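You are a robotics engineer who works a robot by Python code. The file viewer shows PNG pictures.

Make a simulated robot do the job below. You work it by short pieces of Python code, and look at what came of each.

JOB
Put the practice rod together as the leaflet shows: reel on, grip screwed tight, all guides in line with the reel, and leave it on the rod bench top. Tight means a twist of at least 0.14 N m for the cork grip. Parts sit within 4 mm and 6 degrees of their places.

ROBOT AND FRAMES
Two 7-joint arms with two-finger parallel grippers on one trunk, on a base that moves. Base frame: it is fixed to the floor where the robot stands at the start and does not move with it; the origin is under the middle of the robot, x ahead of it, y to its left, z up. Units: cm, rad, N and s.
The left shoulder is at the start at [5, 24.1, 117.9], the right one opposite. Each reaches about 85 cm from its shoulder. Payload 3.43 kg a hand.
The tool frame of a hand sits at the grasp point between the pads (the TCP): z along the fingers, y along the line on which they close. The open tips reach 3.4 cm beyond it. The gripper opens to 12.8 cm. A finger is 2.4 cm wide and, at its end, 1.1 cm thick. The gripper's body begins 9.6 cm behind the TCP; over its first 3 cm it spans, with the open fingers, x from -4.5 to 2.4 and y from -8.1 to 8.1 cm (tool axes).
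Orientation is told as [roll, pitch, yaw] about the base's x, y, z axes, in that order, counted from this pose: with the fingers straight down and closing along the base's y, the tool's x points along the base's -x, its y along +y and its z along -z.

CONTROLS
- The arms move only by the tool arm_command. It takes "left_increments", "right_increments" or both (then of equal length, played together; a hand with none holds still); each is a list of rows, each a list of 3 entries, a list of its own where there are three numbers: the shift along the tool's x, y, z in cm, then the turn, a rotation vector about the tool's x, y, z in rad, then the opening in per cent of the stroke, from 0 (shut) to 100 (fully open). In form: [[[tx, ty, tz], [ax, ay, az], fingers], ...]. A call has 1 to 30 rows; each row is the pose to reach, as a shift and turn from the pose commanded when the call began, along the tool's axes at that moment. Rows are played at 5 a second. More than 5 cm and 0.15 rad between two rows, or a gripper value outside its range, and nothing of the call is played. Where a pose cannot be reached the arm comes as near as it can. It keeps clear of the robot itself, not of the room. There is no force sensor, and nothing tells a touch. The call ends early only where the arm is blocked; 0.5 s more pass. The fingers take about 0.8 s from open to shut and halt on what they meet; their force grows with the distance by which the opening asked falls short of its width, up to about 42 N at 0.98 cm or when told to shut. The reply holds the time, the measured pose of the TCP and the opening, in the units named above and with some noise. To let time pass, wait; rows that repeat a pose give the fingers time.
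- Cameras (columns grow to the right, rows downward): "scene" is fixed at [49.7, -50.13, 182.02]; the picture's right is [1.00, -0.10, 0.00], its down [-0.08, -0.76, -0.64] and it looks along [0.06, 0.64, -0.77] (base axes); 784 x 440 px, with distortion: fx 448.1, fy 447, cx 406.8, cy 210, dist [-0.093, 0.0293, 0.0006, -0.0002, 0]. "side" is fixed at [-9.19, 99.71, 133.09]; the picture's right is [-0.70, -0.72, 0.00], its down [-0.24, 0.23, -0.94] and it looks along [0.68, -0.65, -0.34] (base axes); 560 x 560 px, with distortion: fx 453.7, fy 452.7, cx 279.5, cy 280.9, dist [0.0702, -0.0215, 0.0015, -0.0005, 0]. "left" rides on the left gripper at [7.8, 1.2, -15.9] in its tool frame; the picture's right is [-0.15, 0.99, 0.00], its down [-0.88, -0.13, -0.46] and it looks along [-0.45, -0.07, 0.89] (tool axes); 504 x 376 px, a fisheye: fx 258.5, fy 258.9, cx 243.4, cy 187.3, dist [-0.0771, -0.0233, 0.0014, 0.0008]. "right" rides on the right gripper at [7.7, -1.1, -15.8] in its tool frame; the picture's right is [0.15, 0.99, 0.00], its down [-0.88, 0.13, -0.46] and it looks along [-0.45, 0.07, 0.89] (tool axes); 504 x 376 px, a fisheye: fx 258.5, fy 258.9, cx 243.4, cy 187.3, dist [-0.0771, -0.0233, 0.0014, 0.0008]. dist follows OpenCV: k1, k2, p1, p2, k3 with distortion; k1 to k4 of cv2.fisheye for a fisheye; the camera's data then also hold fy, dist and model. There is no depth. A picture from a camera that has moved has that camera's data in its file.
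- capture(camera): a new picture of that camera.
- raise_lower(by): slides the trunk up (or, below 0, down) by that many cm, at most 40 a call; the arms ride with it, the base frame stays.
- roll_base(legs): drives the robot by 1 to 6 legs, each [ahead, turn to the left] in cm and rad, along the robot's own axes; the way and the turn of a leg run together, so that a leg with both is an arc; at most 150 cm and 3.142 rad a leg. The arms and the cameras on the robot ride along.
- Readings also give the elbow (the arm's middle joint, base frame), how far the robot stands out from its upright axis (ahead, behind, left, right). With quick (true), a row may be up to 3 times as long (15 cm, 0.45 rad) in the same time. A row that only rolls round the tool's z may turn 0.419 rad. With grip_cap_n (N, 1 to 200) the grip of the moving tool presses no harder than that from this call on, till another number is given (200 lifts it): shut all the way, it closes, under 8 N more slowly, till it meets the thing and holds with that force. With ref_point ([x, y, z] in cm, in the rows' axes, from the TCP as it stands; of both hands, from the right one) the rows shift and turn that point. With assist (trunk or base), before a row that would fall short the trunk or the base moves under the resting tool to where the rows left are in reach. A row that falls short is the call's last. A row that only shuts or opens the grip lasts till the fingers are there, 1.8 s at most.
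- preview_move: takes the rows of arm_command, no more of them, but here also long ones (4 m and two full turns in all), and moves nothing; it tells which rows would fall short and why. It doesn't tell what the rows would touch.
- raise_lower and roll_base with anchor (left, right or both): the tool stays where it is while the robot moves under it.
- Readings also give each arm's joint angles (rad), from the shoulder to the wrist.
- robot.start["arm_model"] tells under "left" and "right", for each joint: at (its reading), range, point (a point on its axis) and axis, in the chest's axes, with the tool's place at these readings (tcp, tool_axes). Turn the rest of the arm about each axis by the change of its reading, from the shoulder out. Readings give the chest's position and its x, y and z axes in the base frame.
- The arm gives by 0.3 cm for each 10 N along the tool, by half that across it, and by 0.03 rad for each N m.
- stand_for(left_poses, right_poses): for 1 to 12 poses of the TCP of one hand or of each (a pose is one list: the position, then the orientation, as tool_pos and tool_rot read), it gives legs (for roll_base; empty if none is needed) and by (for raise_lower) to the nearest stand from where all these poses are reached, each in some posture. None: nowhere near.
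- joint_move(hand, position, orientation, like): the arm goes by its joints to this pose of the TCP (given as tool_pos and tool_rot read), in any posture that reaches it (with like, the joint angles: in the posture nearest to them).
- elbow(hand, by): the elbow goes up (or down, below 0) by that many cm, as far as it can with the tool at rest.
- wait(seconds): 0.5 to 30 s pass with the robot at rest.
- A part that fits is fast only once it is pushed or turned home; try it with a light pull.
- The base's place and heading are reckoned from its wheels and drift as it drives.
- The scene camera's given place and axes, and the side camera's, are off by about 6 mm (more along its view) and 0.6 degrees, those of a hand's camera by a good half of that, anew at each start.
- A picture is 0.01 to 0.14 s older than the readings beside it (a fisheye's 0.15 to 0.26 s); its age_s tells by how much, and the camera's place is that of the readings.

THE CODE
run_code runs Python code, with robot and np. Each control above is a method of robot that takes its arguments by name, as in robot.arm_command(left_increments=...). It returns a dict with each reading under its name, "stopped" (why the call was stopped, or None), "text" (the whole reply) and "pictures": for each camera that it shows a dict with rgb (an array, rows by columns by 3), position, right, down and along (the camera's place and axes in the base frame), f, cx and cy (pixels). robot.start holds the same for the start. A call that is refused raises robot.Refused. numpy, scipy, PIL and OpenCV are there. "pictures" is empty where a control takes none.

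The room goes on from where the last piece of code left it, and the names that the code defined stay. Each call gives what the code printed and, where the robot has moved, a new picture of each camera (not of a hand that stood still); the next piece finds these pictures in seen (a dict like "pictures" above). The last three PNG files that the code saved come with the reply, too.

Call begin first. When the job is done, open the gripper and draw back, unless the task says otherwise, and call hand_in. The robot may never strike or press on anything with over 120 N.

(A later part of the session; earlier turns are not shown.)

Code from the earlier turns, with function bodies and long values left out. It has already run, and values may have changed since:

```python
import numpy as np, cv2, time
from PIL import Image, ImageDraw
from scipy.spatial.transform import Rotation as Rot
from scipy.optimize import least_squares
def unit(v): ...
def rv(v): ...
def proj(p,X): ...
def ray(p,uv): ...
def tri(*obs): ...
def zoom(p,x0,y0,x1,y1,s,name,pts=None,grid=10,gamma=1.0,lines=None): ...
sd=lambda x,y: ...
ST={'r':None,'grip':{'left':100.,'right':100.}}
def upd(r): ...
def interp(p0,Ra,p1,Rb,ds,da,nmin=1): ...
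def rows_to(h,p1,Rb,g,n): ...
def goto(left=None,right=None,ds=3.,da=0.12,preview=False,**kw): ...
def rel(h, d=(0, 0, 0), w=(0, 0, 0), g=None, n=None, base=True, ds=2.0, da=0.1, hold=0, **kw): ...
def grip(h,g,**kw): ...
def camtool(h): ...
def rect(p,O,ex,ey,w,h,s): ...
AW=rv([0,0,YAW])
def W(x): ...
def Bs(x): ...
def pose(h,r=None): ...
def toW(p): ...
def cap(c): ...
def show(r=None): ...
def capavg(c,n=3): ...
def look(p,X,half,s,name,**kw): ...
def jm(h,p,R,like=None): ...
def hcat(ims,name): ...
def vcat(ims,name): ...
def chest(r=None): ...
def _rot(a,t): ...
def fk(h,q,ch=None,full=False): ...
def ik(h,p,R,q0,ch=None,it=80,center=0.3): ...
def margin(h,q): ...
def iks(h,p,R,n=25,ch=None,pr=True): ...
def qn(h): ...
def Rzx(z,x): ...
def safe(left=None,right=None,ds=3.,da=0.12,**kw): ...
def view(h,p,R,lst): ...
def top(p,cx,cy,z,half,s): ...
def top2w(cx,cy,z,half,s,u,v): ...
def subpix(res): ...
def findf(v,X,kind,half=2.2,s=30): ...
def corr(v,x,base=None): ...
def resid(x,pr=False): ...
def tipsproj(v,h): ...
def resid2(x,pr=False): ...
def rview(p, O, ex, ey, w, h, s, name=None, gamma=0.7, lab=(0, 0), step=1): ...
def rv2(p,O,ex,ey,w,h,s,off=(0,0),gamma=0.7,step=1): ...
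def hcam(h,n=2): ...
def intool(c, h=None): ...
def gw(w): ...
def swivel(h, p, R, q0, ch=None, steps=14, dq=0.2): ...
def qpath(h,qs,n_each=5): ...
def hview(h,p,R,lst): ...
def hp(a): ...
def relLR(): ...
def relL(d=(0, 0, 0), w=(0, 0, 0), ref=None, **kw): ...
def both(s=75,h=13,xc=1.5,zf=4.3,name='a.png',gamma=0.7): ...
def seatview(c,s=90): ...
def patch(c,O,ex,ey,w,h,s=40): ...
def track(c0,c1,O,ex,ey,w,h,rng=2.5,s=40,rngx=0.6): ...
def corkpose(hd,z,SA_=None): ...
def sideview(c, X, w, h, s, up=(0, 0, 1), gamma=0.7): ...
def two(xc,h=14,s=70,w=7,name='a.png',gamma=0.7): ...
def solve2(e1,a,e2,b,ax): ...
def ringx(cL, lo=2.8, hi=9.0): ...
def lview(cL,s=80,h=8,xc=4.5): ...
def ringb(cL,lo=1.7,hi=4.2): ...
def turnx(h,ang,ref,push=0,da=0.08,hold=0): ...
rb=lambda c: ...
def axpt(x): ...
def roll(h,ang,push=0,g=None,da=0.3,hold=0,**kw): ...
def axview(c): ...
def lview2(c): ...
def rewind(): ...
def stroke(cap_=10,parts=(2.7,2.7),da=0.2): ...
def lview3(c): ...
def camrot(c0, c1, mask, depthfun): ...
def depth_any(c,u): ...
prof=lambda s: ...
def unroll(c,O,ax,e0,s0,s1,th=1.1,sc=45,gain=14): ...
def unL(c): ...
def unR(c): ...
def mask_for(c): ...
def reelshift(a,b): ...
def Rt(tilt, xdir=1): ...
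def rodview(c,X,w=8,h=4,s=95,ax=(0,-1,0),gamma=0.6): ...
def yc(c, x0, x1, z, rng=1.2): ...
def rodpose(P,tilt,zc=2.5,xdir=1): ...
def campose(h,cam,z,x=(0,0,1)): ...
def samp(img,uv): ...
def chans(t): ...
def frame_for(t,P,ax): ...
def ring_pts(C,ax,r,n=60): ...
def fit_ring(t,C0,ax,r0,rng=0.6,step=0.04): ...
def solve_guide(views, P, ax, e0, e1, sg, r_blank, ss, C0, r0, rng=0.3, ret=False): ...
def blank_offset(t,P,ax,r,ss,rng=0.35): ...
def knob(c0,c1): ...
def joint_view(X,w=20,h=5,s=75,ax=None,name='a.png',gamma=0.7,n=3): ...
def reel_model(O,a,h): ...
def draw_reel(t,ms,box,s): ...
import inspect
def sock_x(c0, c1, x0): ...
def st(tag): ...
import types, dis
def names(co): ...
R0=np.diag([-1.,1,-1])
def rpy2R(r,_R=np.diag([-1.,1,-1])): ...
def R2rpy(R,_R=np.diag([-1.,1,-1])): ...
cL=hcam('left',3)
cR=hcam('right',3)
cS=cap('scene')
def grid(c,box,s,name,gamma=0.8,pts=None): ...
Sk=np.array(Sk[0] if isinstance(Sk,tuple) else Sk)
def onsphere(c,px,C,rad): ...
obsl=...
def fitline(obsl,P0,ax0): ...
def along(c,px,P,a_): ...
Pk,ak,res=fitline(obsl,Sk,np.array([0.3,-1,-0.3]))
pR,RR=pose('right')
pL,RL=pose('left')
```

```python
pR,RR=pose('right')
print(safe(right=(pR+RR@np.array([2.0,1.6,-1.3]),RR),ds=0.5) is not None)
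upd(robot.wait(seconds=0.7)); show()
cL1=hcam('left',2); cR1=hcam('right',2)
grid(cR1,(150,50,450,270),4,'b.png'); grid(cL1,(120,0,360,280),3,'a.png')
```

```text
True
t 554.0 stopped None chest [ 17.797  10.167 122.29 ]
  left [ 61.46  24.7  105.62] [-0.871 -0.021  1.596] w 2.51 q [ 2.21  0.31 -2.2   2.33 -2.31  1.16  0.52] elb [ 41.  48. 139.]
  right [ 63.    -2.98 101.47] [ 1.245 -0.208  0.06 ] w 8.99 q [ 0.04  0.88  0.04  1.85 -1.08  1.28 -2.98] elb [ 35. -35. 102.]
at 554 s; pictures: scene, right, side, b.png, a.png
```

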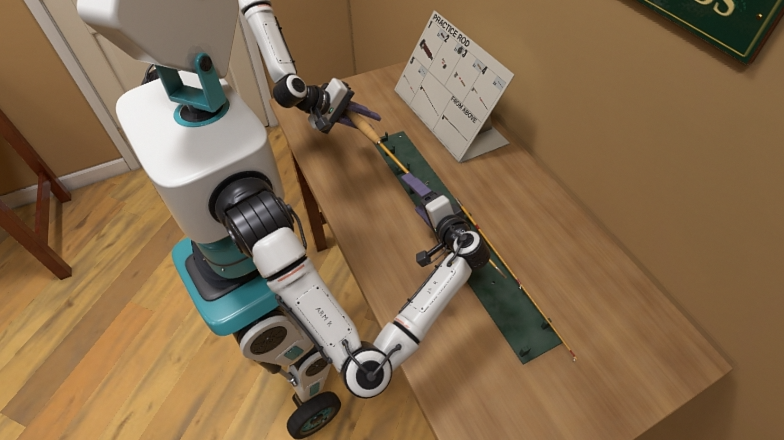

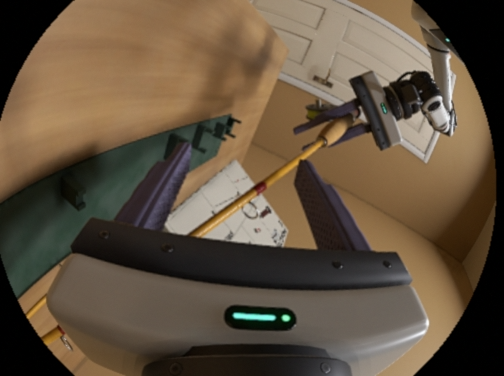

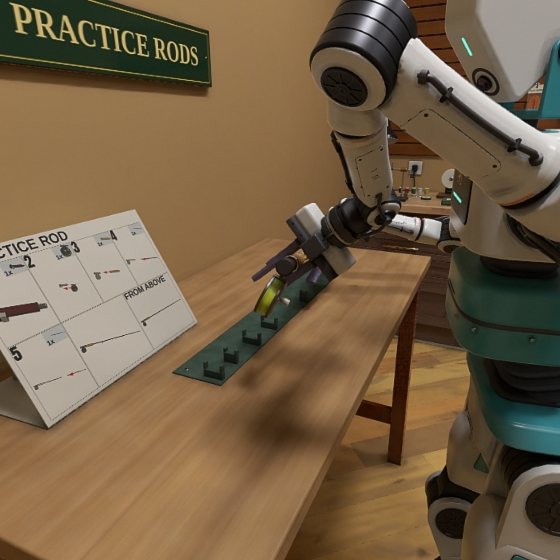

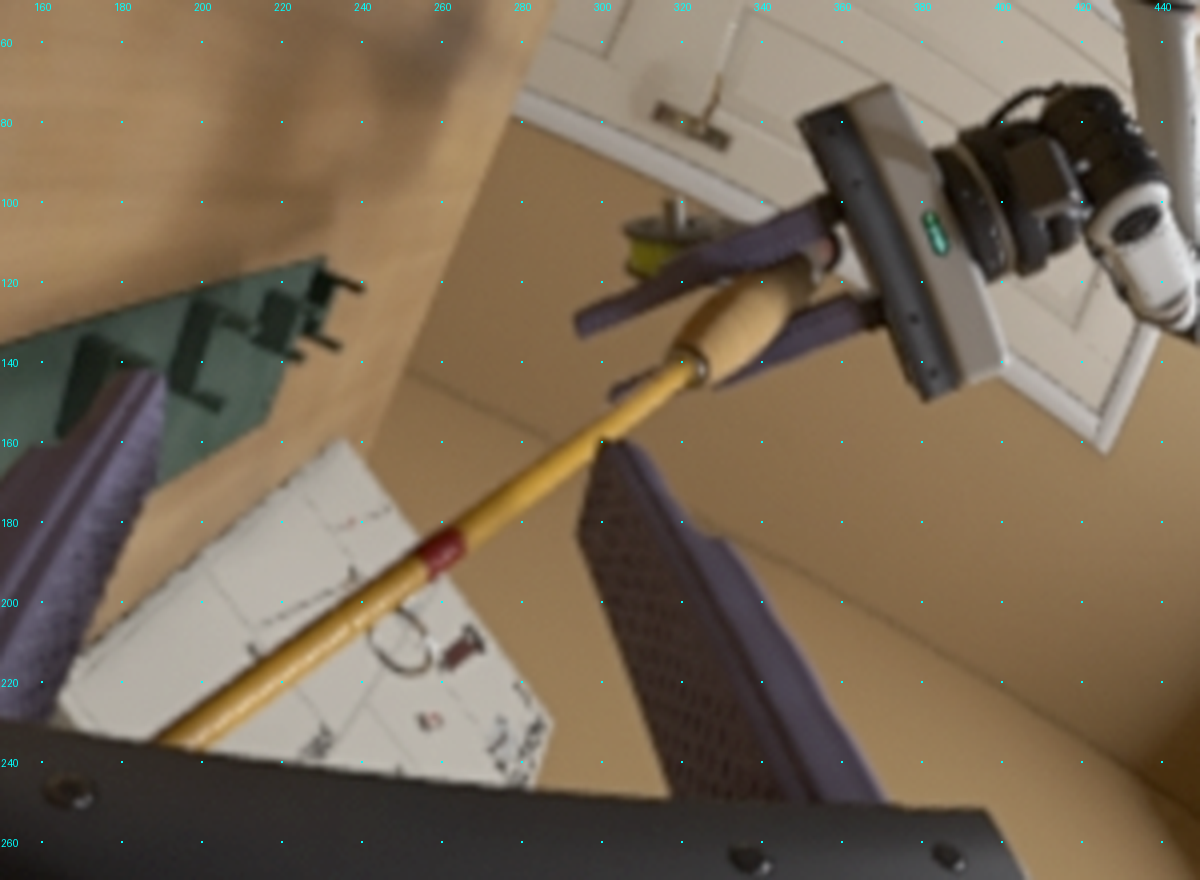

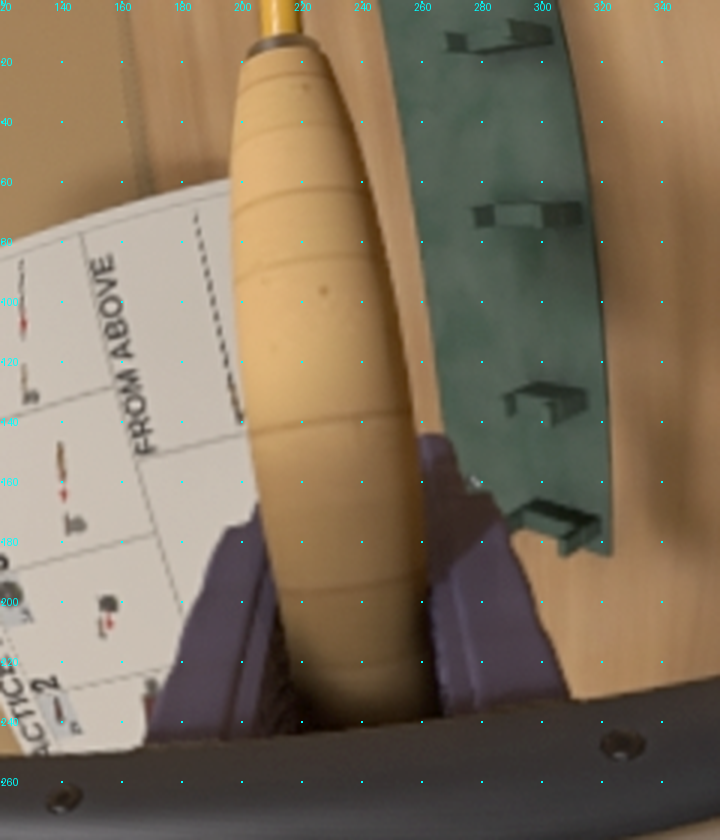

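```python
pR,RR=pose('right')
print(safe(right=(pR+RR@np.array([3.5,1.5,0]),RR),ds=1.0) is not None)
upd(robot.wait(seconds=0.7)); cR2=hcam('right',3)
pR,RR=pose('right')
print(safe(right=(pR+np.array([-1.5,0,5.]),RR),ds=1.0) is not None)
upd(robot.wait(seconds=0.7)); show()
cR3=hcam('right',3); cL3=hcam('left',2); cS3=cap('scene')
grid(cR2,(150,50,450,270),4,'a.png'); grid(cR3,(120,50,420,270),4,'b.png'); grid(cS3,(330,90,590,370),4,'c.png')
```

```text
True
True
t 558.3 stopped None chest [ 17.797  10.167 122.29 ]
  left [ 61.46  24.7  105.62] [-0.871 -0.021  1.596] w 2.51 q [ 2.21  0.31 -2.2   2.33 -2.31  1.16  0.52] elb [ 41.  48. 139.]
  right [ 57.57  -2.76 107.05] [ 1.245 -0.208  0.06 ] w 8.99 q [-0.15  0.95  0.27  2.12 -1.02  1.23 -2.82] elb [ 32. -38. 104.]
at 558 s; pictures: scene, right, side, a.png, b.png, c.png
```

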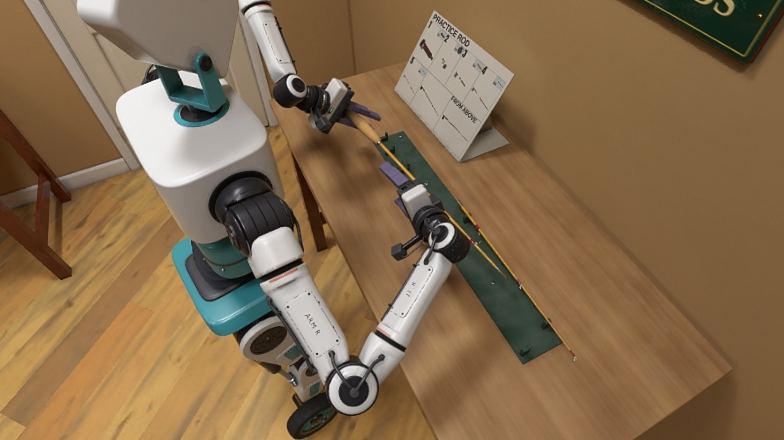

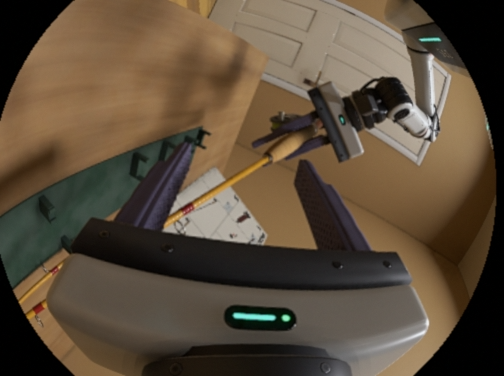

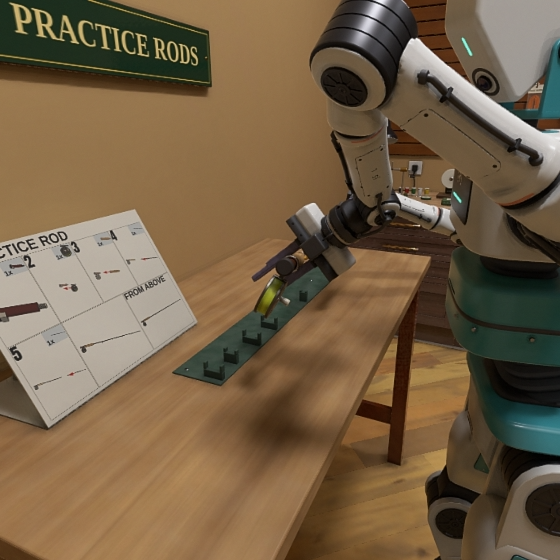

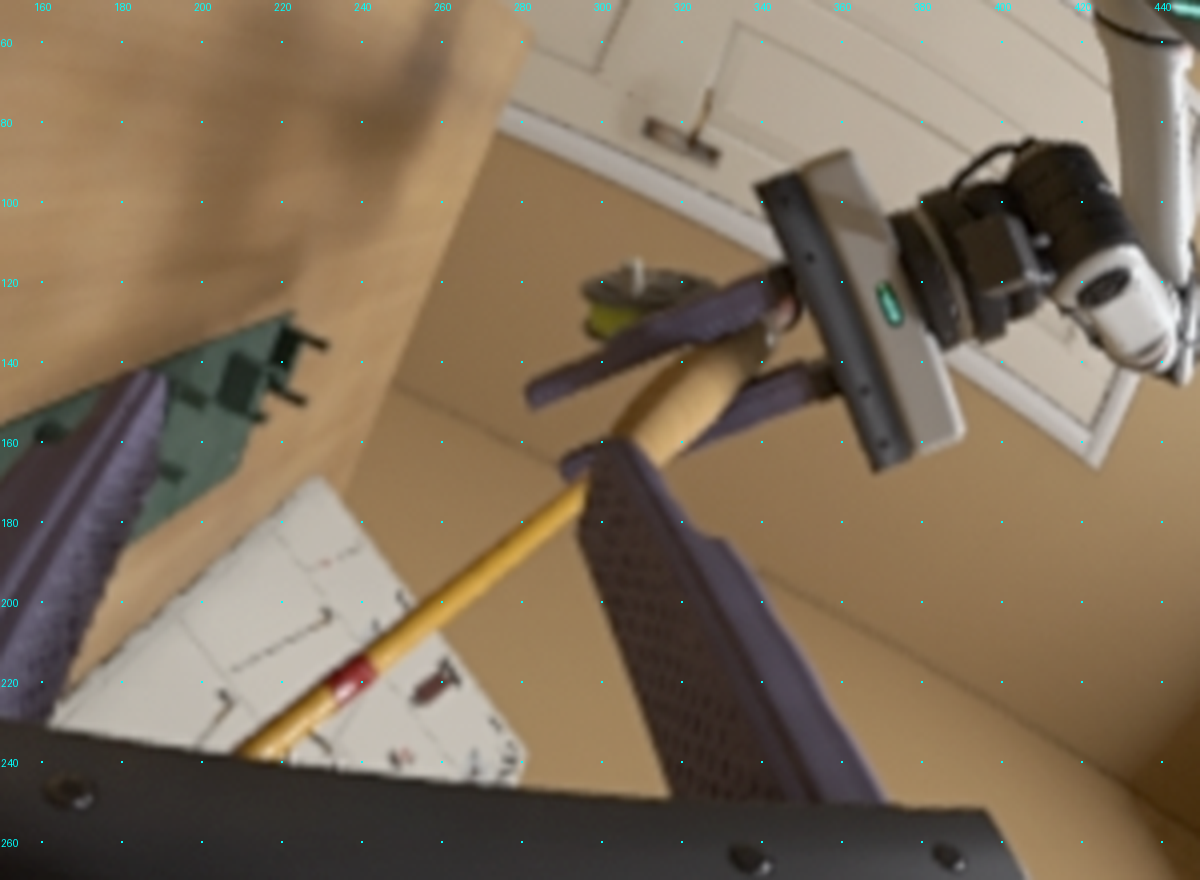

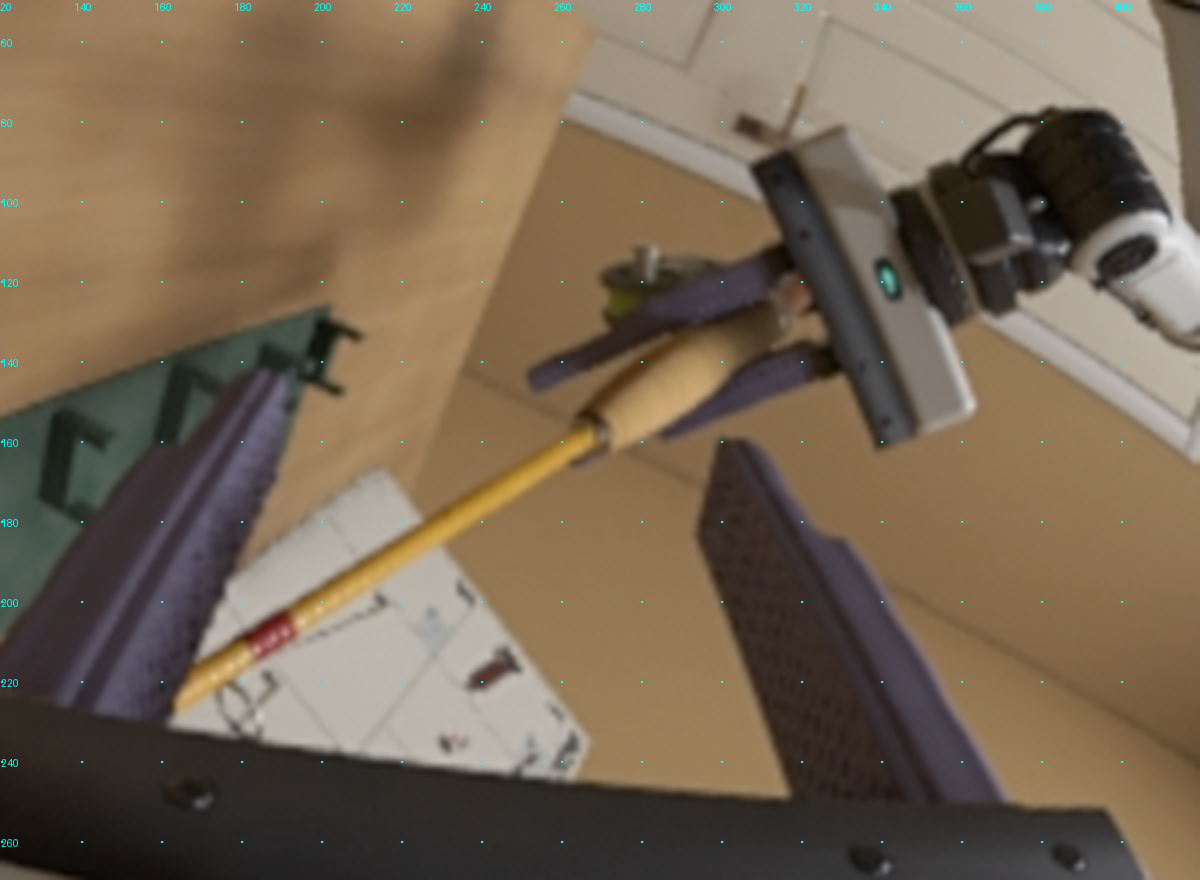

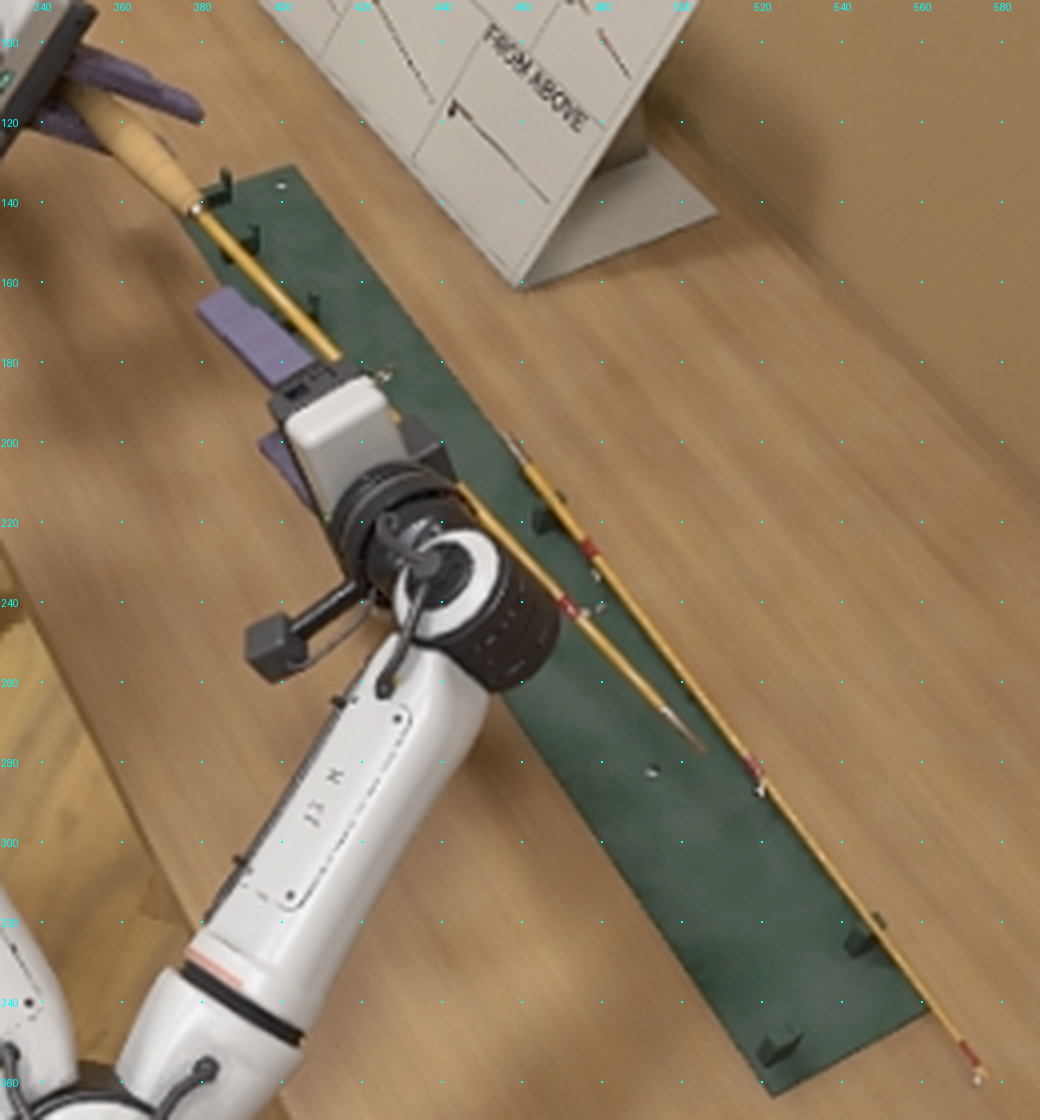

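```python
obsl=[(cR1,(322,141.5),1),(cR1,(260,187.5),1),(cR1,(194,235),1),
      (cR2,(294,173),1),(cR2,(237.5,219.5),1),
      (cR3,(268,158),1),(cR3,(187,208.5),1),
      (cL3,(213,2),1),(cL3,(213.5,13),1),(cL3,(220,63),1),(cL3,(229,139),1),(cL3,(236,196),1),
      (cS3,(378.5,141.5),0.3),(cS3,(413,178),0.3),(cS3,(472,241),0.3),(cS3,(505.5,277),0.3)]
Pk,ak,res=fitline(obsl,Pk,ak); print(Pk,ak,np.round(res,2))
for nm,c,px in(('sockL',cL3,(213.5,11)),('sockR1',cR1,(322,141.5)),('sockR3',cR3,(268,158)),('sockS',cS3,(379,142)),('wrap1',cR1,(260,187.5)),('wrap2',cR2,(237.5,219.5)),('wrap3',cR3,(187,208.5)),('w2',cS3,(472,241)),('end',cS3,(505.5,277))):
    s_=along(c,px,Pk,ak); print(nm,round(s_,2),Pk+ak*s_)
e_dn=unit(np.array([0,0,-1.])-ak*(-ak[2])); e_rb=np.cross(e_dn,ak); e_rb*=np.sign(-e_rb[0]); print(e_dn,e_rb)
def cyl(Q): 
    v_=np.array(Q)-Pk; return round(v_@ak,2),round(np.hypot(v_@e_dn,v_@e_rb),2),round(np.degrees(np.arctan2(v_@e_rb,v_@e_dn)),1)
Q=tri((cR1,(249.5,210)),(cR3,(179,226))); print('ring',Q,cyl(Q[0]))
# ring centre on the plane across the axis at the wrap
for c,px in((cR1,(249.5,210)),(cR3,(179,226))):
    s_=along(cR1,(260,187.5),Pk,ak); r_=np.ravel(ray(c,px)); t_=((Pk+ak*s_-c['position'])@ak)/(r_@ak); print(cyl(c['position']+t_*r_))
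cD3=cap('side'); grid(cD3,(230,230,350,340),8,'a.png'); grid(cR1,(290,85,380,150),10,'b.png')
```

```text
[ 60.162  13.938 106.479] [ 0.273 -0.924 -0.269] [-0.13  0.01  0.1   0.04  0.03 -0.19 -0.08 -0.02 -0.04  0.06  0.11  0.13 -0.11 -0.06  0.02  0.07]
sockL 0.5 [ 60.298  13.476 106.344]
sockR1 0.94 [ 60.419  13.066 106.225]
sockR3 0.55 [ 60.313  13.428 106.33 ]
sockS -0.24 [ 60.097  14.157 106.543]
wrap1 14.96 [ 64.244   0.118 102.453]
wrap2 14.91 [ 64.231   0.165 102.466]
wrap3 14.87 [ 64.218   0.207 102.479]
w2 33.72 [ 69.362 -17.204  97.406]
end 44.93 [ 72.42  -27.558  94.39 ]
[-0.076  0.258 -0.963] [-0.959 -0.283  0.   ]
ring (array([ 66.374,  -0.267, 102.448]), [[-0.1, -0.5], [0.1, 0.4]]) (np.float64(15.9), np.float64(1.95), np.float64(-97.6))
(np.float64(14.96), np.float64(3.02), np.float64(-88.7))
(np.float64(14.96), np.float64(3.69), np.float64(-80.2))
at 558 s; pictures: a.png, b.png
```

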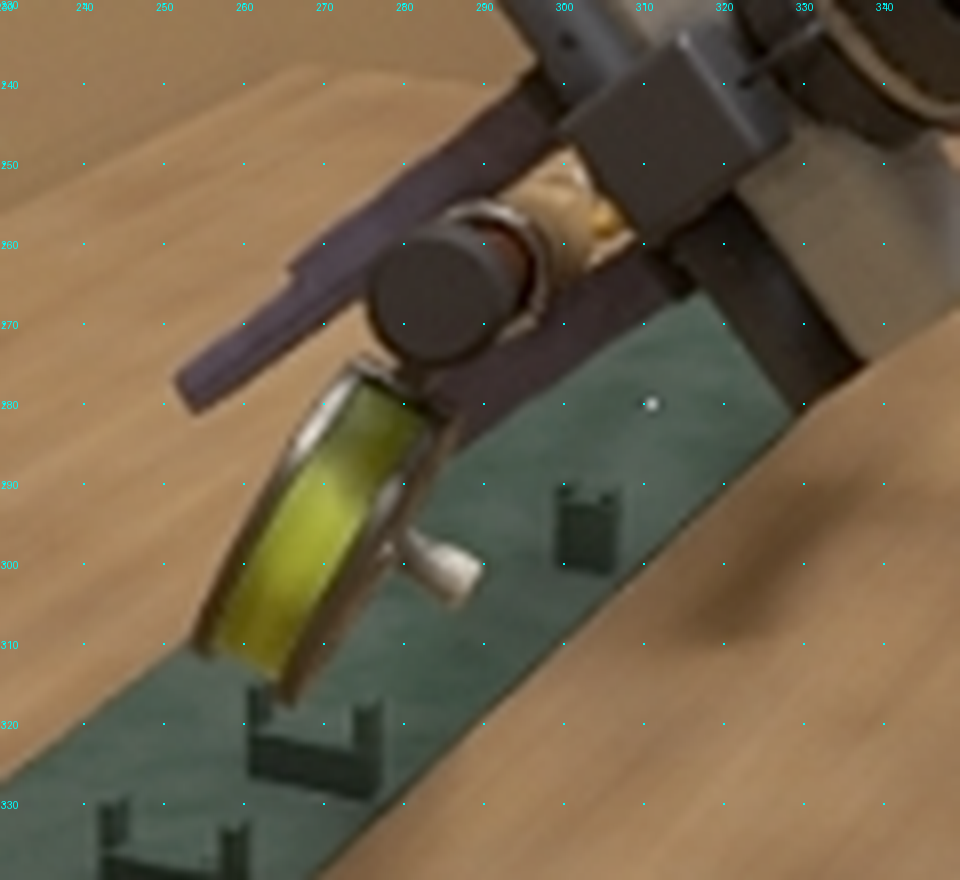

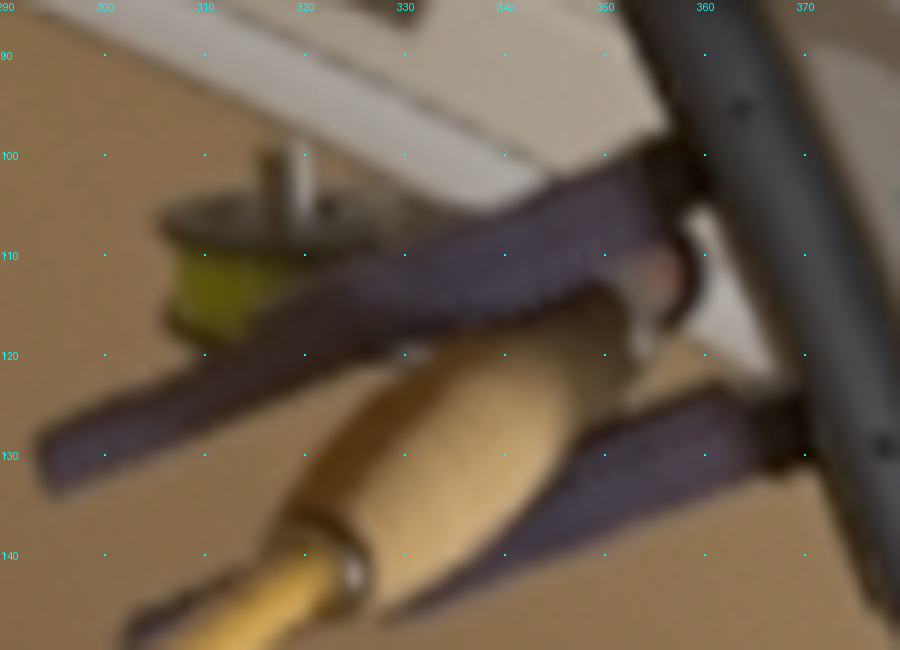

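```python
_KEEP={k:v for k,v in globals().items() if (isinstance(v,types.FunctionType) and k not in('st','f','f_','cyl')) or k in('AW','_M','CAL','TC','ST','R0','robot','np','Rot')}
_AW=AW.copy()
def guard():
    bad=[k for k,v in _KEEP.items() if globals().get(k) is not v and k not in('safe','rel','goto')]
    assert not bad, 'overwritten: %s'%bad
    assert np.allclose(AW,_AW) and np.allclose(R0,np.diag([-1.,1,-1]))
_safe0,_rel0,_goto0=safe,rel,goto
class Halt(Exception): pass
def safe(left=None,right=None,**kw):
    guard(); r_=_safe0(left=left,right=right,**kw)
    if r_ is None: raise Halt('not in reach')
    if ST['r'].get('stopped'): raise Halt(ST['r']['stopped'])
    for h_,v_ in(('left',left),('right',right)):
        if v_ is not None:
            p_,R_=pose(h_)
            if np.linalg.norm(p_-v_[0])>1.2 or Rot.from_matrix(R_@v_[1].T).magnitude()>0.06: raise Halt('off target '+h_)
    return r_
def rel(*a,**k):
    guard(); r_=_rel0(*a,**k)
    if ST['r'].get('stopped'): raise Halt(ST['r']['stopped'])
    return r_
# reel direction from the side picture (cap centre and reel's outer rim)
capC=Pk+ak*(0.5-23.8); print('cap px',proj(cD3,capC))
for ang in(-20,-26,-32):
    hh=np.cos(np.radians(ang))*e_dn+np.sin(np.radians(ang))*e_rb
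    print(ang,proj(cD3,Pk+ak*(0.5-19.4)+hh*9.5)-proj(cD3,capC),'seen',np.array([260,313.5])-np.array([283,266.3]),proj(cR1,Pk+ak*(0.5-19.4)+hh*9.5))
pL,RL=pose('left'); print('axis in L',RL.T@ak,'socket in L',RL.T@(Pk+0.5*ak-pL))
print([ (j['range']) for j in robot.start['arm_model']['right']['joints']] if 'joints' in robot.start['arm_model']['right'] else robot.start['arm_model']['right'].keys())
```

```text
cap px [[289.868 260.618]]
-20 [[-18.793  52.84 ]] seen [-23.   47.2] [[312.877 103.926]]
-26 [[-24.212  50.183]] seen [-23.   47.2] [[312.82  108.471]]
-32 [[-29.324  46.985]] seen [-23.   47.2] [[313.193 113.044]]
axis in L [0.936 0.03  0.352] socket in L [11.172  0.192 -1.717]
dict_keys(['at', 'range', 'point', 'axis', 'slides', 'tcp', 'tool_axes'])
at 558 s; pictures: none, as the robot has not moved
```

```python
def hdir(rho): return np.array([-np.sin(rho),0,-np.cos(rho)])
hh=np.cos(np.radians(-26))*e_dn+np.sin(np.radians(-26))*e_rb
FR=np.c_[ak,hh,np.cross(ak,hh)]
pL,RL=pose('left'); FL_R=RL.T@FR; FL_p=RL.T@(Pk+0.5*ak-pL)
def left_for(sock,rho,a_=np.array([0,-1.,0])):
    h_=hdir(rho); h_=unit(h_-(h_@a_)*a_); Fd=np.c_[a_,h_,np.cross(a_,h_)]; R_=Fd@FL_R.T; return np.array(sock,float)-R_@FL_p,R_
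print(robot.start['arm_model']['right']['range'],robot.start['arm_model']['left']['range'])
SK=np.array([72,14,106.]); rho=np.radians(5)
pl_,Rl_=left_for(SK,rho); print(pl_,Rl_[:,2], 'turn',Rot.from_matrix(Rl_@RL.T).magnitude())
print('L hold',ik('left',pl_,Rl_,qn('left')))
p_,R_=rodpose(SK+[0,11.7,0],rho-np.radians(89.2),2.33,-1); print('L waist',ik('left',p_,R_,qn('left')))
p_,R_=rodpose(SK+[0,20,0],rho,2.3,-1); print('L seat',ik('left',p_,R_,qn('left')))
for psi in(30,40,50):
    ps=np.radians(psi); R_=Rzx([np.cos(ps),np.sin(ps),0],[-np.sin(ps),np.cos(ps),0]); p_=SK+[0,5.5,0]-R_[:,2]*1.0
    q_=ik('right',p_,R_,qn('right')); print('R',psi,q_)
    print(fk('right',q_[0] if isinstance(q_,tuple) else q_,full=True))
```

```text
[[-1.15192, 2.96706], [-0.40143, 2.56563], [-2.56563, 2.56563], [0.03491, 2.51327], [-2.86234, 2.86234], [-2.00713, 2.00713], [-3.00197, 3.00197]] [[-1.15192, 2.96706], [-0.40143, 2.56563], [-2.56563, 2.56563], [0.03491, 2.51327], [-2.86234, 2.86234], [-2.00713, 2.00713], [-3.00197, 3.00197]]
[ 73.874  23.854 100.785] [ 0.343 -0.352 -0.871] turn 0.6346825193469678
L hold (array([ 1.517,  0.463, -1.521,  1.467, -1.623,  1.078, -0.806]), np.float64(1.2998771394603973e-15))
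L waist (array([ 2.117, -0.095, -2.566,  2.148, -2.862,  1.512,  1.213]), np.float64(0.11324107862582576))
L seat (array([ 1.835,  0.197, -1.796,  0.854, -1.227,  1.693, -1.135]), np.float64(1.959801355747621e-15))
R 30 (array([-0.121, -0.401, -0.237,  2.076, -2.862,  0.563, -2.24 ]), np.float64(0.0645496696391524))
(array([ 70.662,  18.688, 104.781]), array([[-0.539, -0.002,  0.842],
       [ 0.842,  0.009,  0.539],
       [-0.008,  1.   , -0.003]]), array([[ 26.218,  -6.151, 122.29 ],
       [ 27.501, -12.461, 122.29 ],
       [ 25.76 ,  -9.111, 113.786],
       [ 23.529,  -0.478,  93.91 ],
       [ 32.627,   2.285,  96.304],
       [ 50.784,   5.969, 104.849],
       [ 55.417,   8.933, 104.833]]), array([[ 0.199, -0.98 ,  0.   ],
       [-0.973, -0.198,  0.121],
       [-0.187,  0.361, -0.914],
       [ 0.361, -0.84 , -0.406],
       [ 0.89 ,  0.181,  0.419],
       [-0.424,  0.666,  0.614],
       [ 0.842,  0.539, -0.003]]))
R 40 (array([ 0.015, -0.16 , -0.274,  2.077, -2.771,  0.631, -2.029]), np.float64(1.2057334673754422e-15))
(array([ 71.234,  18.857, 106.   ]), array([[-0.643,  0.   ,  0.766],
       [ 0.766,  0.   ,  0.643],
       [ 0.   ,  1.   ,  0.   ]]), array([[ 26.218,  -6.151, 122.29 ],
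       [ 27.501, -12.461, 122.29 ],
       [ 27.338, -10.983, 113.105],
       [ 28.735,  -6.618,  91.808],
       [ 37.113,  -2.828,  95.211],
       [ 53.156,   3.688, 106.002],
       [ 57.369,   7.223, 106.001]]), array([[ 0.199, -0.98 ,  0.   ],
       [-0.98 , -0.199, -0.015],
       [-0.018,  0.159, -0.987],
       [ 0.457, -0.877, -0.15 ],
       [ 0.786,  0.319,  0.529],
       [-0.577,  0.687,  0.442],
       [ 0.766,  0.643,  0.   ]]))
R 50 (array([ 0.141,  0.124, -0.329,  2.033, -2.481,  0.602, -1.968]), np.float64(1.3667308651436173e-15))
(array([ 71.357,  18.734, 106.   ]), array([[-0.766,  0.   ,  0.643],
       [ 0.643,  0.   ,  0.766],
       [-0.   ,  1.   ,  0.   ]]), array([[ 26.218,  -6.151, 122.29 ],
       [ 27.501, -12.461, 122.29 ],
       [ 28.996, -13.333, 113.148],
       [ 34.202, -14.349,  92.019],
       [ 41.953,  -9.354,  95.351],
       [ 56.188,   0.656, 106.002],
       [ 59.723,   4.869, 106.001]]), array([[ 0.199, -0.98 ,  0.   ],
       [-0.97 , -0.197, -0.14 ],
       [ 0.161, -0.093, -0.983],
       [ 0.485, -0.86 ,  0.161],
       [ 0.698,  0.491,  0.522],
       [-0.706,  0.593,  0.387],
       [ 0.643,  0.766,  0.   ]]))
at 558 s; pictures: none, as the robot has not moved
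```

```python
def chain(h,poses,q=None,n=8):
    q=qn(h) if q is None else q; p0_,R0_=fk(h,q)[:2]
    for p1,R1 in poses:
        w_=Rot.from_matrix(R1@R0_.T).as_rotvec()
        for k in range(1,n+1):
            q,e_=ik(h,p0_+(p1-p0_)*k/n,Rot.from_rotvec(w_*k/n).as_matrix()@R0_,q,center=0.0)
        p0_,R0_=p1,R1; J=fk(h,q,full=True)[2]
        print('  ',h,np.round(q,2),'err %.2f'%e_,'elbow',J[3].round(0),'wrist',J[5].round(0))
    return q
def pv(h,p_,R_):
    n_=min(30,interp(*pose(h),np.array(p_,float),R_,3.,0.12)[0]); print('   preview',robot.preview_move(**{h+'_increments':rows_to(h,p_,R_,ST['grip'][h],n_)})['text'][:300])
for SK,rho in((np.array([68,13,109.]),np.radians(22)),(np.array([70,11,111.]),np.radians(22))):
    print(SK)
    pl_,Rl_=left_for(SK,rho)
    chain('left',[(pl_,Rl_),rodpose(SK+[0,11.7,0],rho-np.radians(24),9,-1),rodpose(SK+[0,11.7,0],rho-np.radians(89.2),9,-1),rodpose(SK+[0,11.7,0],rho-np.radians(89.2),2.33,-1),rodpose(SK+[0,20,0],rho-0.2,2.33,-1)]); pv('left',pl_,Rl_)
    ps=np.radians(48); R_=Rzx([np.cos(ps),np.sin(ps),0],[-np.sin(ps),np.cos(ps),0]); p_=SK+[0,5.5,0]-R_[:,2]*1.0
    chain('right',[(p_+[-8,0,0],R_),(p_,R_)]); pv('right',p_,R_)
```

```text
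[ 68.  13. 109.]
   left [ 1.91  0.37 -1.99  1.42 -0.96  1.06 -0.9 ] err 0.00 elbow [ 44.  50. 131.] wrist [ 67.  31. 125.]
   left [ 2.2   0.13 -1.98  1.13 -0.91  1.56 -0.9 ] err 0.00 elbow [ 42.  42. 140.] wrist [ 67.  25. 142.]
   left [ 2.45  0.2  -2.3   2.51 -2.53  1.29  0.89] err 0.01 elbow [ 37.  44. 145.] wrist [ 38.  25. 122.]
   left [ 2.33  0.17 -2.39  2.31 -2.65  1.19  0.85] err 0.00 elbow [ 40.  43. 142.] wrist [ 44.  25. 119.]
   left [ 2.11  0.11 -2.3   0.94 -0.69  1.61 -1.21] err 0.00 elbow [ 44.  42. 137.] wrist [ 73.  33. 134.]
   preview every row is in reach
   right [-0.18  0.07 -0.45  2.45 -2.86  0.71 -1.8 ] err 0.00 elbow [ 24. -14.  91.] wrist [ 44.   0. 109.]
   right [ 0.07  0.12 -0.35  2.24 -2.69  0.7  -1.79] err 0.00 elbow [ 32. -15.  92.] wrist [ 52.   0. 109.]
   preview every row is in reach
[ 70.  11. 111.]
   left [ 1.9   0.28 -1.94  1.28 -0.94  1.13 -0.91] err 0.00 elbow [ 45.  47. 131.] wrist [ 69.  29. 127.]
   left [ 2.17  0.01 -1.95  0.91 -0.91  1.65 -0.96] err 0.00 elbow [ 44.  39. 139.] wrist [ 69.  23. 144.]
   left [ 2.52  0.15 -2.26  2.42 -2.43  1.19  0.85] err 0.00 elbow [ 36.  42. 147.] wrist [ 40.  23. 124.]
   left [ 2.38  0.11 -2.35  2.22 -2.55  1.11  0.82] err 0.00 elbow [ 39.  41. 144.] wrist [ 46.  23. 121.]
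   left [ 2.04  0.   -2.26  0.69 -0.7   1.74 -1.25] err 0.00 elbow [ 46.  39. 135.] wrist [ 75.  31. 136.]
   preview every row is in reach
   right [-0.06  0.17 -0.39  2.47 -2.81  0.78 -1.68] err 0.00 elbow [ 28. -17.  92.] wrist [ 46.  -2. 111.]
   right [ 0.16  0.22 -0.33  2.23 -2.63  0.73 -1.69] err 0.00 elbow [ 35. -17.  93.] wrist [ 54.  -2. 111.]
   preview every row is in reach
at 558 s; pictures: scene, side
```

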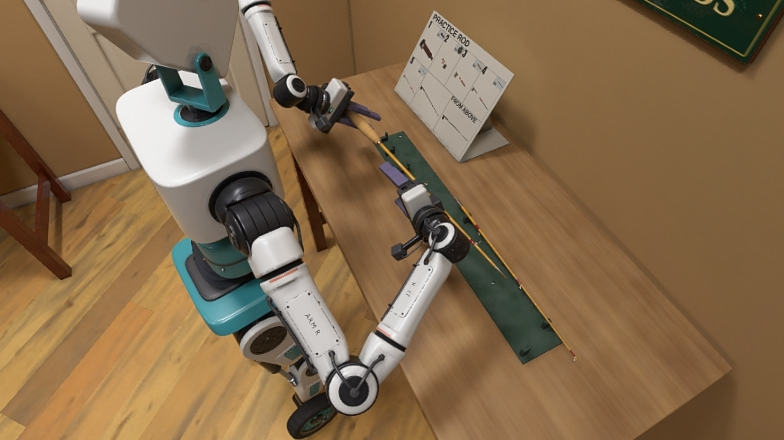

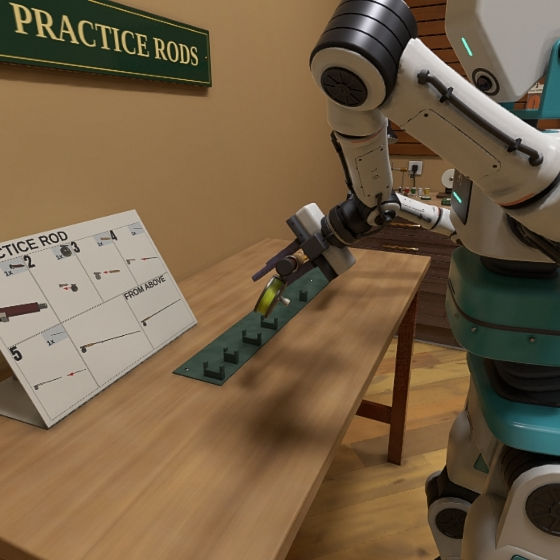

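```python
def Rz(g_): return Rot.from_rotvec([0,0,g_]).as_matrix()
def left_for(sock,rho,gam=0):
    a_=Rz(gam)@np.array([0,-1.,0]); h_=Rz(gam)@hdir(rho); Fd=np.c_[a_,h_,np.cross(a_,h_)]; R_=Fd@FL_R.T; return np.array(sock,float)-R_@FL_p,R_
def onrod(sock,gam,back,tilt,zc,xdir):
    R_=Rz(gam)@Rt(tilt,xdir); return np.array(sock,float)+Rz(gam)@np.array([0,back,0])-R_[:,2]*zc,R_
for SK,rho,gam in((np.array([68,13,109.]),np.radians(22),np.radians(20)),(np.array([69,15,110.]),np.radians(22),np.radians(24))):
    print(SK)
    pl_,Rl_=left_for(SK,rho,gam)
    chain('left',[(pl_,Rl_),onrod(SK,gam,11.7,rho-np.radians(24),7,-1),onrod(SK,gam,11.7,rho-np.radians(89.2),7,-1),onrod(SK,gam,11.7,rho-np.radians(89.2),2.33,-1),onrod(SK,gam,20,rho-0.2,2.33,-1)]); pv('left',pl_,Rl_)
    ps=np.radians(48)+gam; R_=Rzx([np.cos(ps),np.sin(ps),0],[-np.sin(ps),np.cos(ps),0]); p_=SK+Rz(gam)@np.array([0,5.5,0])-R_[:,2]*1.0
    chain('right',[(p_-R_[:,2]*9,R_),(p_,R_)]); pv('right',p_,R_)
```

```text
[ 68.  13. 109.]
   left [ 1.99  0.45 -2.01  1.71 -1.18  0.92 -0.29] err 0.00 elbow [ 42.  52. 133.] wrist [ 60.  30. 125.]
   left [ 2.21  0.22 -1.94  1.38 -0.95  1.5  -0.4 ] err 0.00 elbow [ 41.  45. 140.] wrist [ 63.  24. 140.]
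   left [ 2.62 -0.26 -2.14  2.31 -1.91  1.33  1.13] err 0.00 elbow [ 35.  28. 147.] wrist [ 37.  14. 121.]
   left [ 2.54 -0.27 -2.29  2.23 -2.04  1.26  1.13] err 0.00 elbow [ 37.  29. 146.] wrist [ 42.  16. 119.]
   left [ 2.21  0.35 -2.19  1.4  -0.75  1.48 -0.66] err 0.00 elbow [ 40.  49. 139.] wrist [ 66.  33. 134.]
   preview every row is in reach
   right [-0.03  0.72 -0.15  2.28 -1.54  0.55 -2.32] err 0.00 elbow [ 33. -32.  99.] wrist [ 54. -13. 109.]
   right [ 0.25  0.5  -0.41  2.12 -1.91  0.58 -2.08] err 0.00 elbow [ 39. -25.  96.] wrist [ 57.  -5. 109.]
   preview every row is in reach
[ 69.  15. 110.]
   left [ 2.02  0.49 -2.02  1.72 -1.18  0.94 -0.25] err 0.00 elbow [ 41.  53. 134.] wrist [ 60.  31. 126.]
   left [ 2.22  0.25 -1.95  1.37 -0.95  1.53 -0.37] err 0.00 elbow [ 41.  45. 140.] wrist [ 63.  25. 141.]
   left [ 2.63 -0.24 -2.15  2.28 -1.85  1.34  1.09] err 0.00 elbow [ 35.  29. 148.] wrist [ 38.  14. 122.]
   left [ 2.55 -0.24 -2.29  2.21 -1.98  1.27  1.09] err 0.00 elbow [ 37.  30. 146.] wrist [ 42.  16. 120.]
   left [ 2.23  0.39 -2.19  1.41 -0.76  1.51 -0.61] err 0.00 elbow [ 39.  50. 139.] wrist [ 65.  35. 135.]
   preview every row is in reach
   right [ 0.11  0.71 -0.23  2.19 -1.47  0.61 -2.34] err 0.00 elbow [ 36. -31.  99.] wrist [ 56. -12. 110.]
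   right [ 0.37  0.51 -0.48  2.05 -1.8   0.59 -2.13] err 0.00 elbow [ 42. -24.  97.] wrist [ 59.  -3. 110.]
   preview every row is in reach
at 558 s; pictures: scene, side
```

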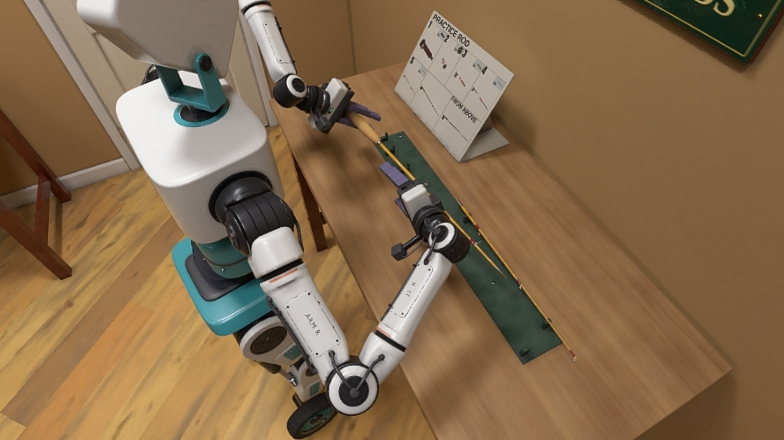

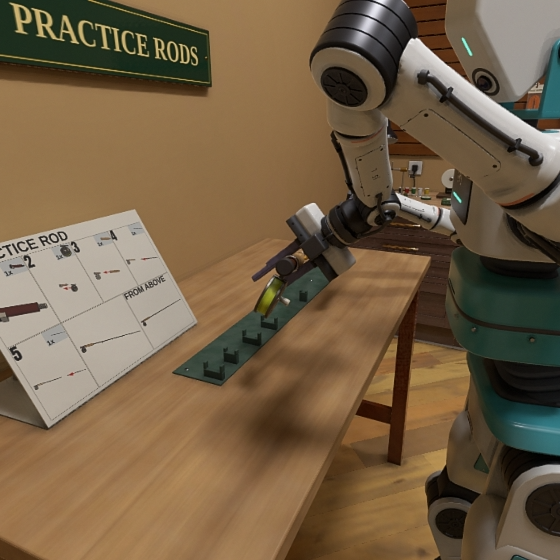

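```python
SK=np.array([69,15,110.]); rho=np.radians(22); gam=np.radians(14)
pR,RR=pose('right'); safe(right=(pR+np.array([-2,-3,3.]),RR),ds=1.5)
pL,RL=pose('left'); pl_,Rl_=left_for(SK,rho,gam)
w_=Rot.from_matrix(Rl_@RL.T).as_rotvec(); p1=pL+np.array([1,0,2.5])
for k in np.linspace(0,1,6):
    R_=Rot.from_rotvec(w_*k).as_matrix()@RL; p_=p1+(pl_-p1)*k; so=p_+R_@FL_p; a_=R_@FL_R[:,0]
    print(round(k,1),'sock',so.round(1),'mid',(so+a_*25).round(1),'end',(so+a_*44.5).round(1),'reel',(so-a_*19.4+5.9*R_@FL_R[:,1]).round(1))
safe(left=(p1,RL),ds=0.8)
safe(left=(pl_,Rl_),ds=0.8,da=0.04)
upd(robot.wait(seconds=0.7)); show()
```

```text
0.0 sock [ 61.3  13.5 108.9] mid [ 68.1  -9.6 102.1] end [ 73.4 -27.6  96.9] reel [ 58.1  33.5 109. ]
0.2 sock [ 62.5  13.6 109.3] mid [ 68.8 -10.  103.8] end [ 73.7 -28.4  99.5] reel [ 58.9  33.5 108.1]
0.4 sock [ 63.9  13.8 109.7] mid [ 69.8 -10.1 105.5] end [ 74.4 -28.8 102.2] reel [ 59.8  33.5 107.2]
0.6 sock [ 65.5  14.1 109.9] mid [ 71.3 -10.1 107.1] end [ 75.7 -28.9 104.9] reel [ 60.6  33.4 106.3]
0.8 sock [ 67.2  14.5 110.1] mid [ 73.   -9.8 108.7] end [ 77.5 -28.7 107.6] reel [ 61.4  33.4 105.4]
1.0 sock [ 69.  15. 110.] mid [ 75.   -9.3 110. ] end [ 79.8 -28.2 110. ] reel [ 62.2  33.3 104.5]
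t 566.1 stopped None chest [ 17.916  10.142 122.19 ]
  left [ 66.8   24.69 104.53] [-0.073  0.365  1.816] w 2.51 q [ 1.96  0.48 -1.97  1.6  -1.1   1.01 -0.55] elb [ 41.  52. 132.]
  right [ 55.8   -5.67 110.21] [ 1.245 -0.208  0.06 ] w 8.99 q [-0.25  0.95  0.5   2.15 -0.94  1.33 -2.76] elb [ 30. -38. 105.]
at 566 s; pictures: scene, right, left, side
```

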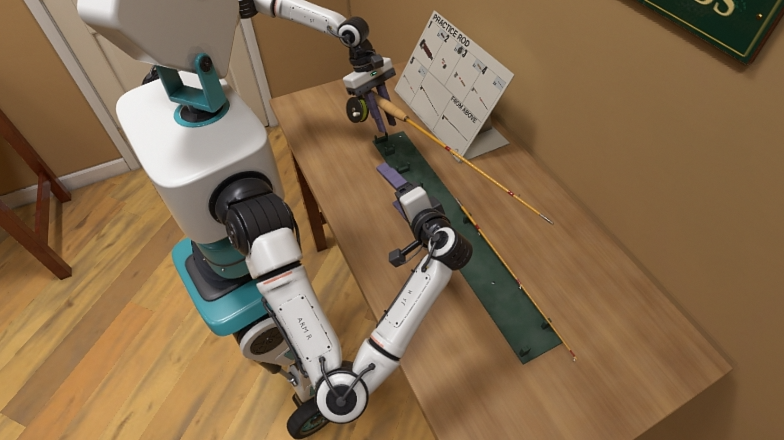

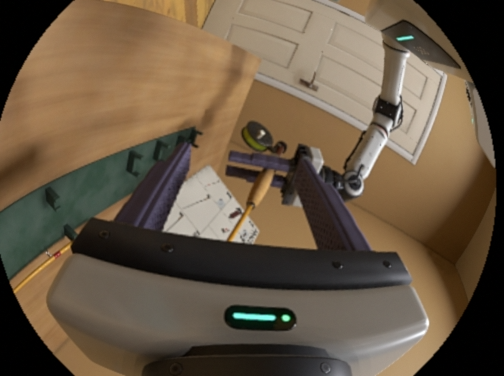

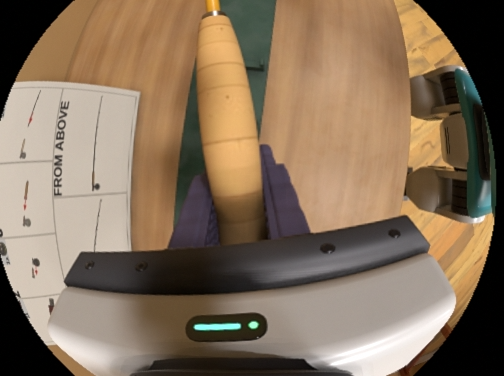

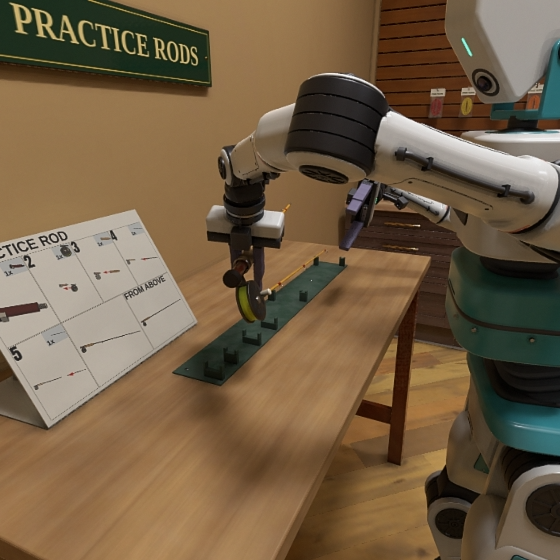

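```python
grip('right',gw(6))
ps=np.radians(48)+gam; RH=Rzx([np.cos(ps),np.sin(ps),0],[-np.sin(ps),np.cos(ps),0]); Bp=SK+Rz(gam)@np.array([0,5.3,0])
pre=Bp-RH[:,2]*11
chain('right',[(pre,RH)])
safe(right=(pre,RH),ds=1.5,da=0.06)
upd(robot.wait(seconds=0.7)); show()
cR4=hcam('right',3); cL4=hcam('left',3); cS4=cap('scene'); cD4=cap('side')
a_=Rz(gam)@np.array([0,-1.,0]); ptsm=np.array([SK+a_*s_ for s_ in(-23.8,-11.7,-5.3,0,14.4,33.2,44.5)])
grid(cR4,(120,20,400,260),4,'a.png',pts=proj(cR4,ptsm)); grid(cS4,(330,60,590,260),4,'b.png',pts=proj(cS4,ptsm)); grid(cD4,(190,180,330,340),6,'c.png',pts=proj(cD4,ptsm))
```

```text
right width 5.96
   right [-0.    0.69 -0.23  2.36 -1.99  0.49 -1.92] err 0.00 elbow [ 33. -31.  98.] wrist [ 51. -10. 110.]
off right [ 0.038 -0.3   -0.31 ] 0.006
t 571.6 stopped None chest [ 17.912  10.133 122.19 ]
  left [ 66.8   24.69 104.53] [-0.073  0.365  1.816] w 2.51 q [ 1.96  0.48 -1.97  1.6  -1.1   1.01 -0.55] elb [ 41.  53. 132.]
  right [ 62.62  10.14 109.67] [ 1.57   0.005 -0.493] w 5.96 q [-0.03  0.65 -0.19  2.36 -1.95  0.53 -1.98] elb [ 32. -30.  97.]
at 572 s; pictures: scene, right, side, a.png, b.png, c.png
```

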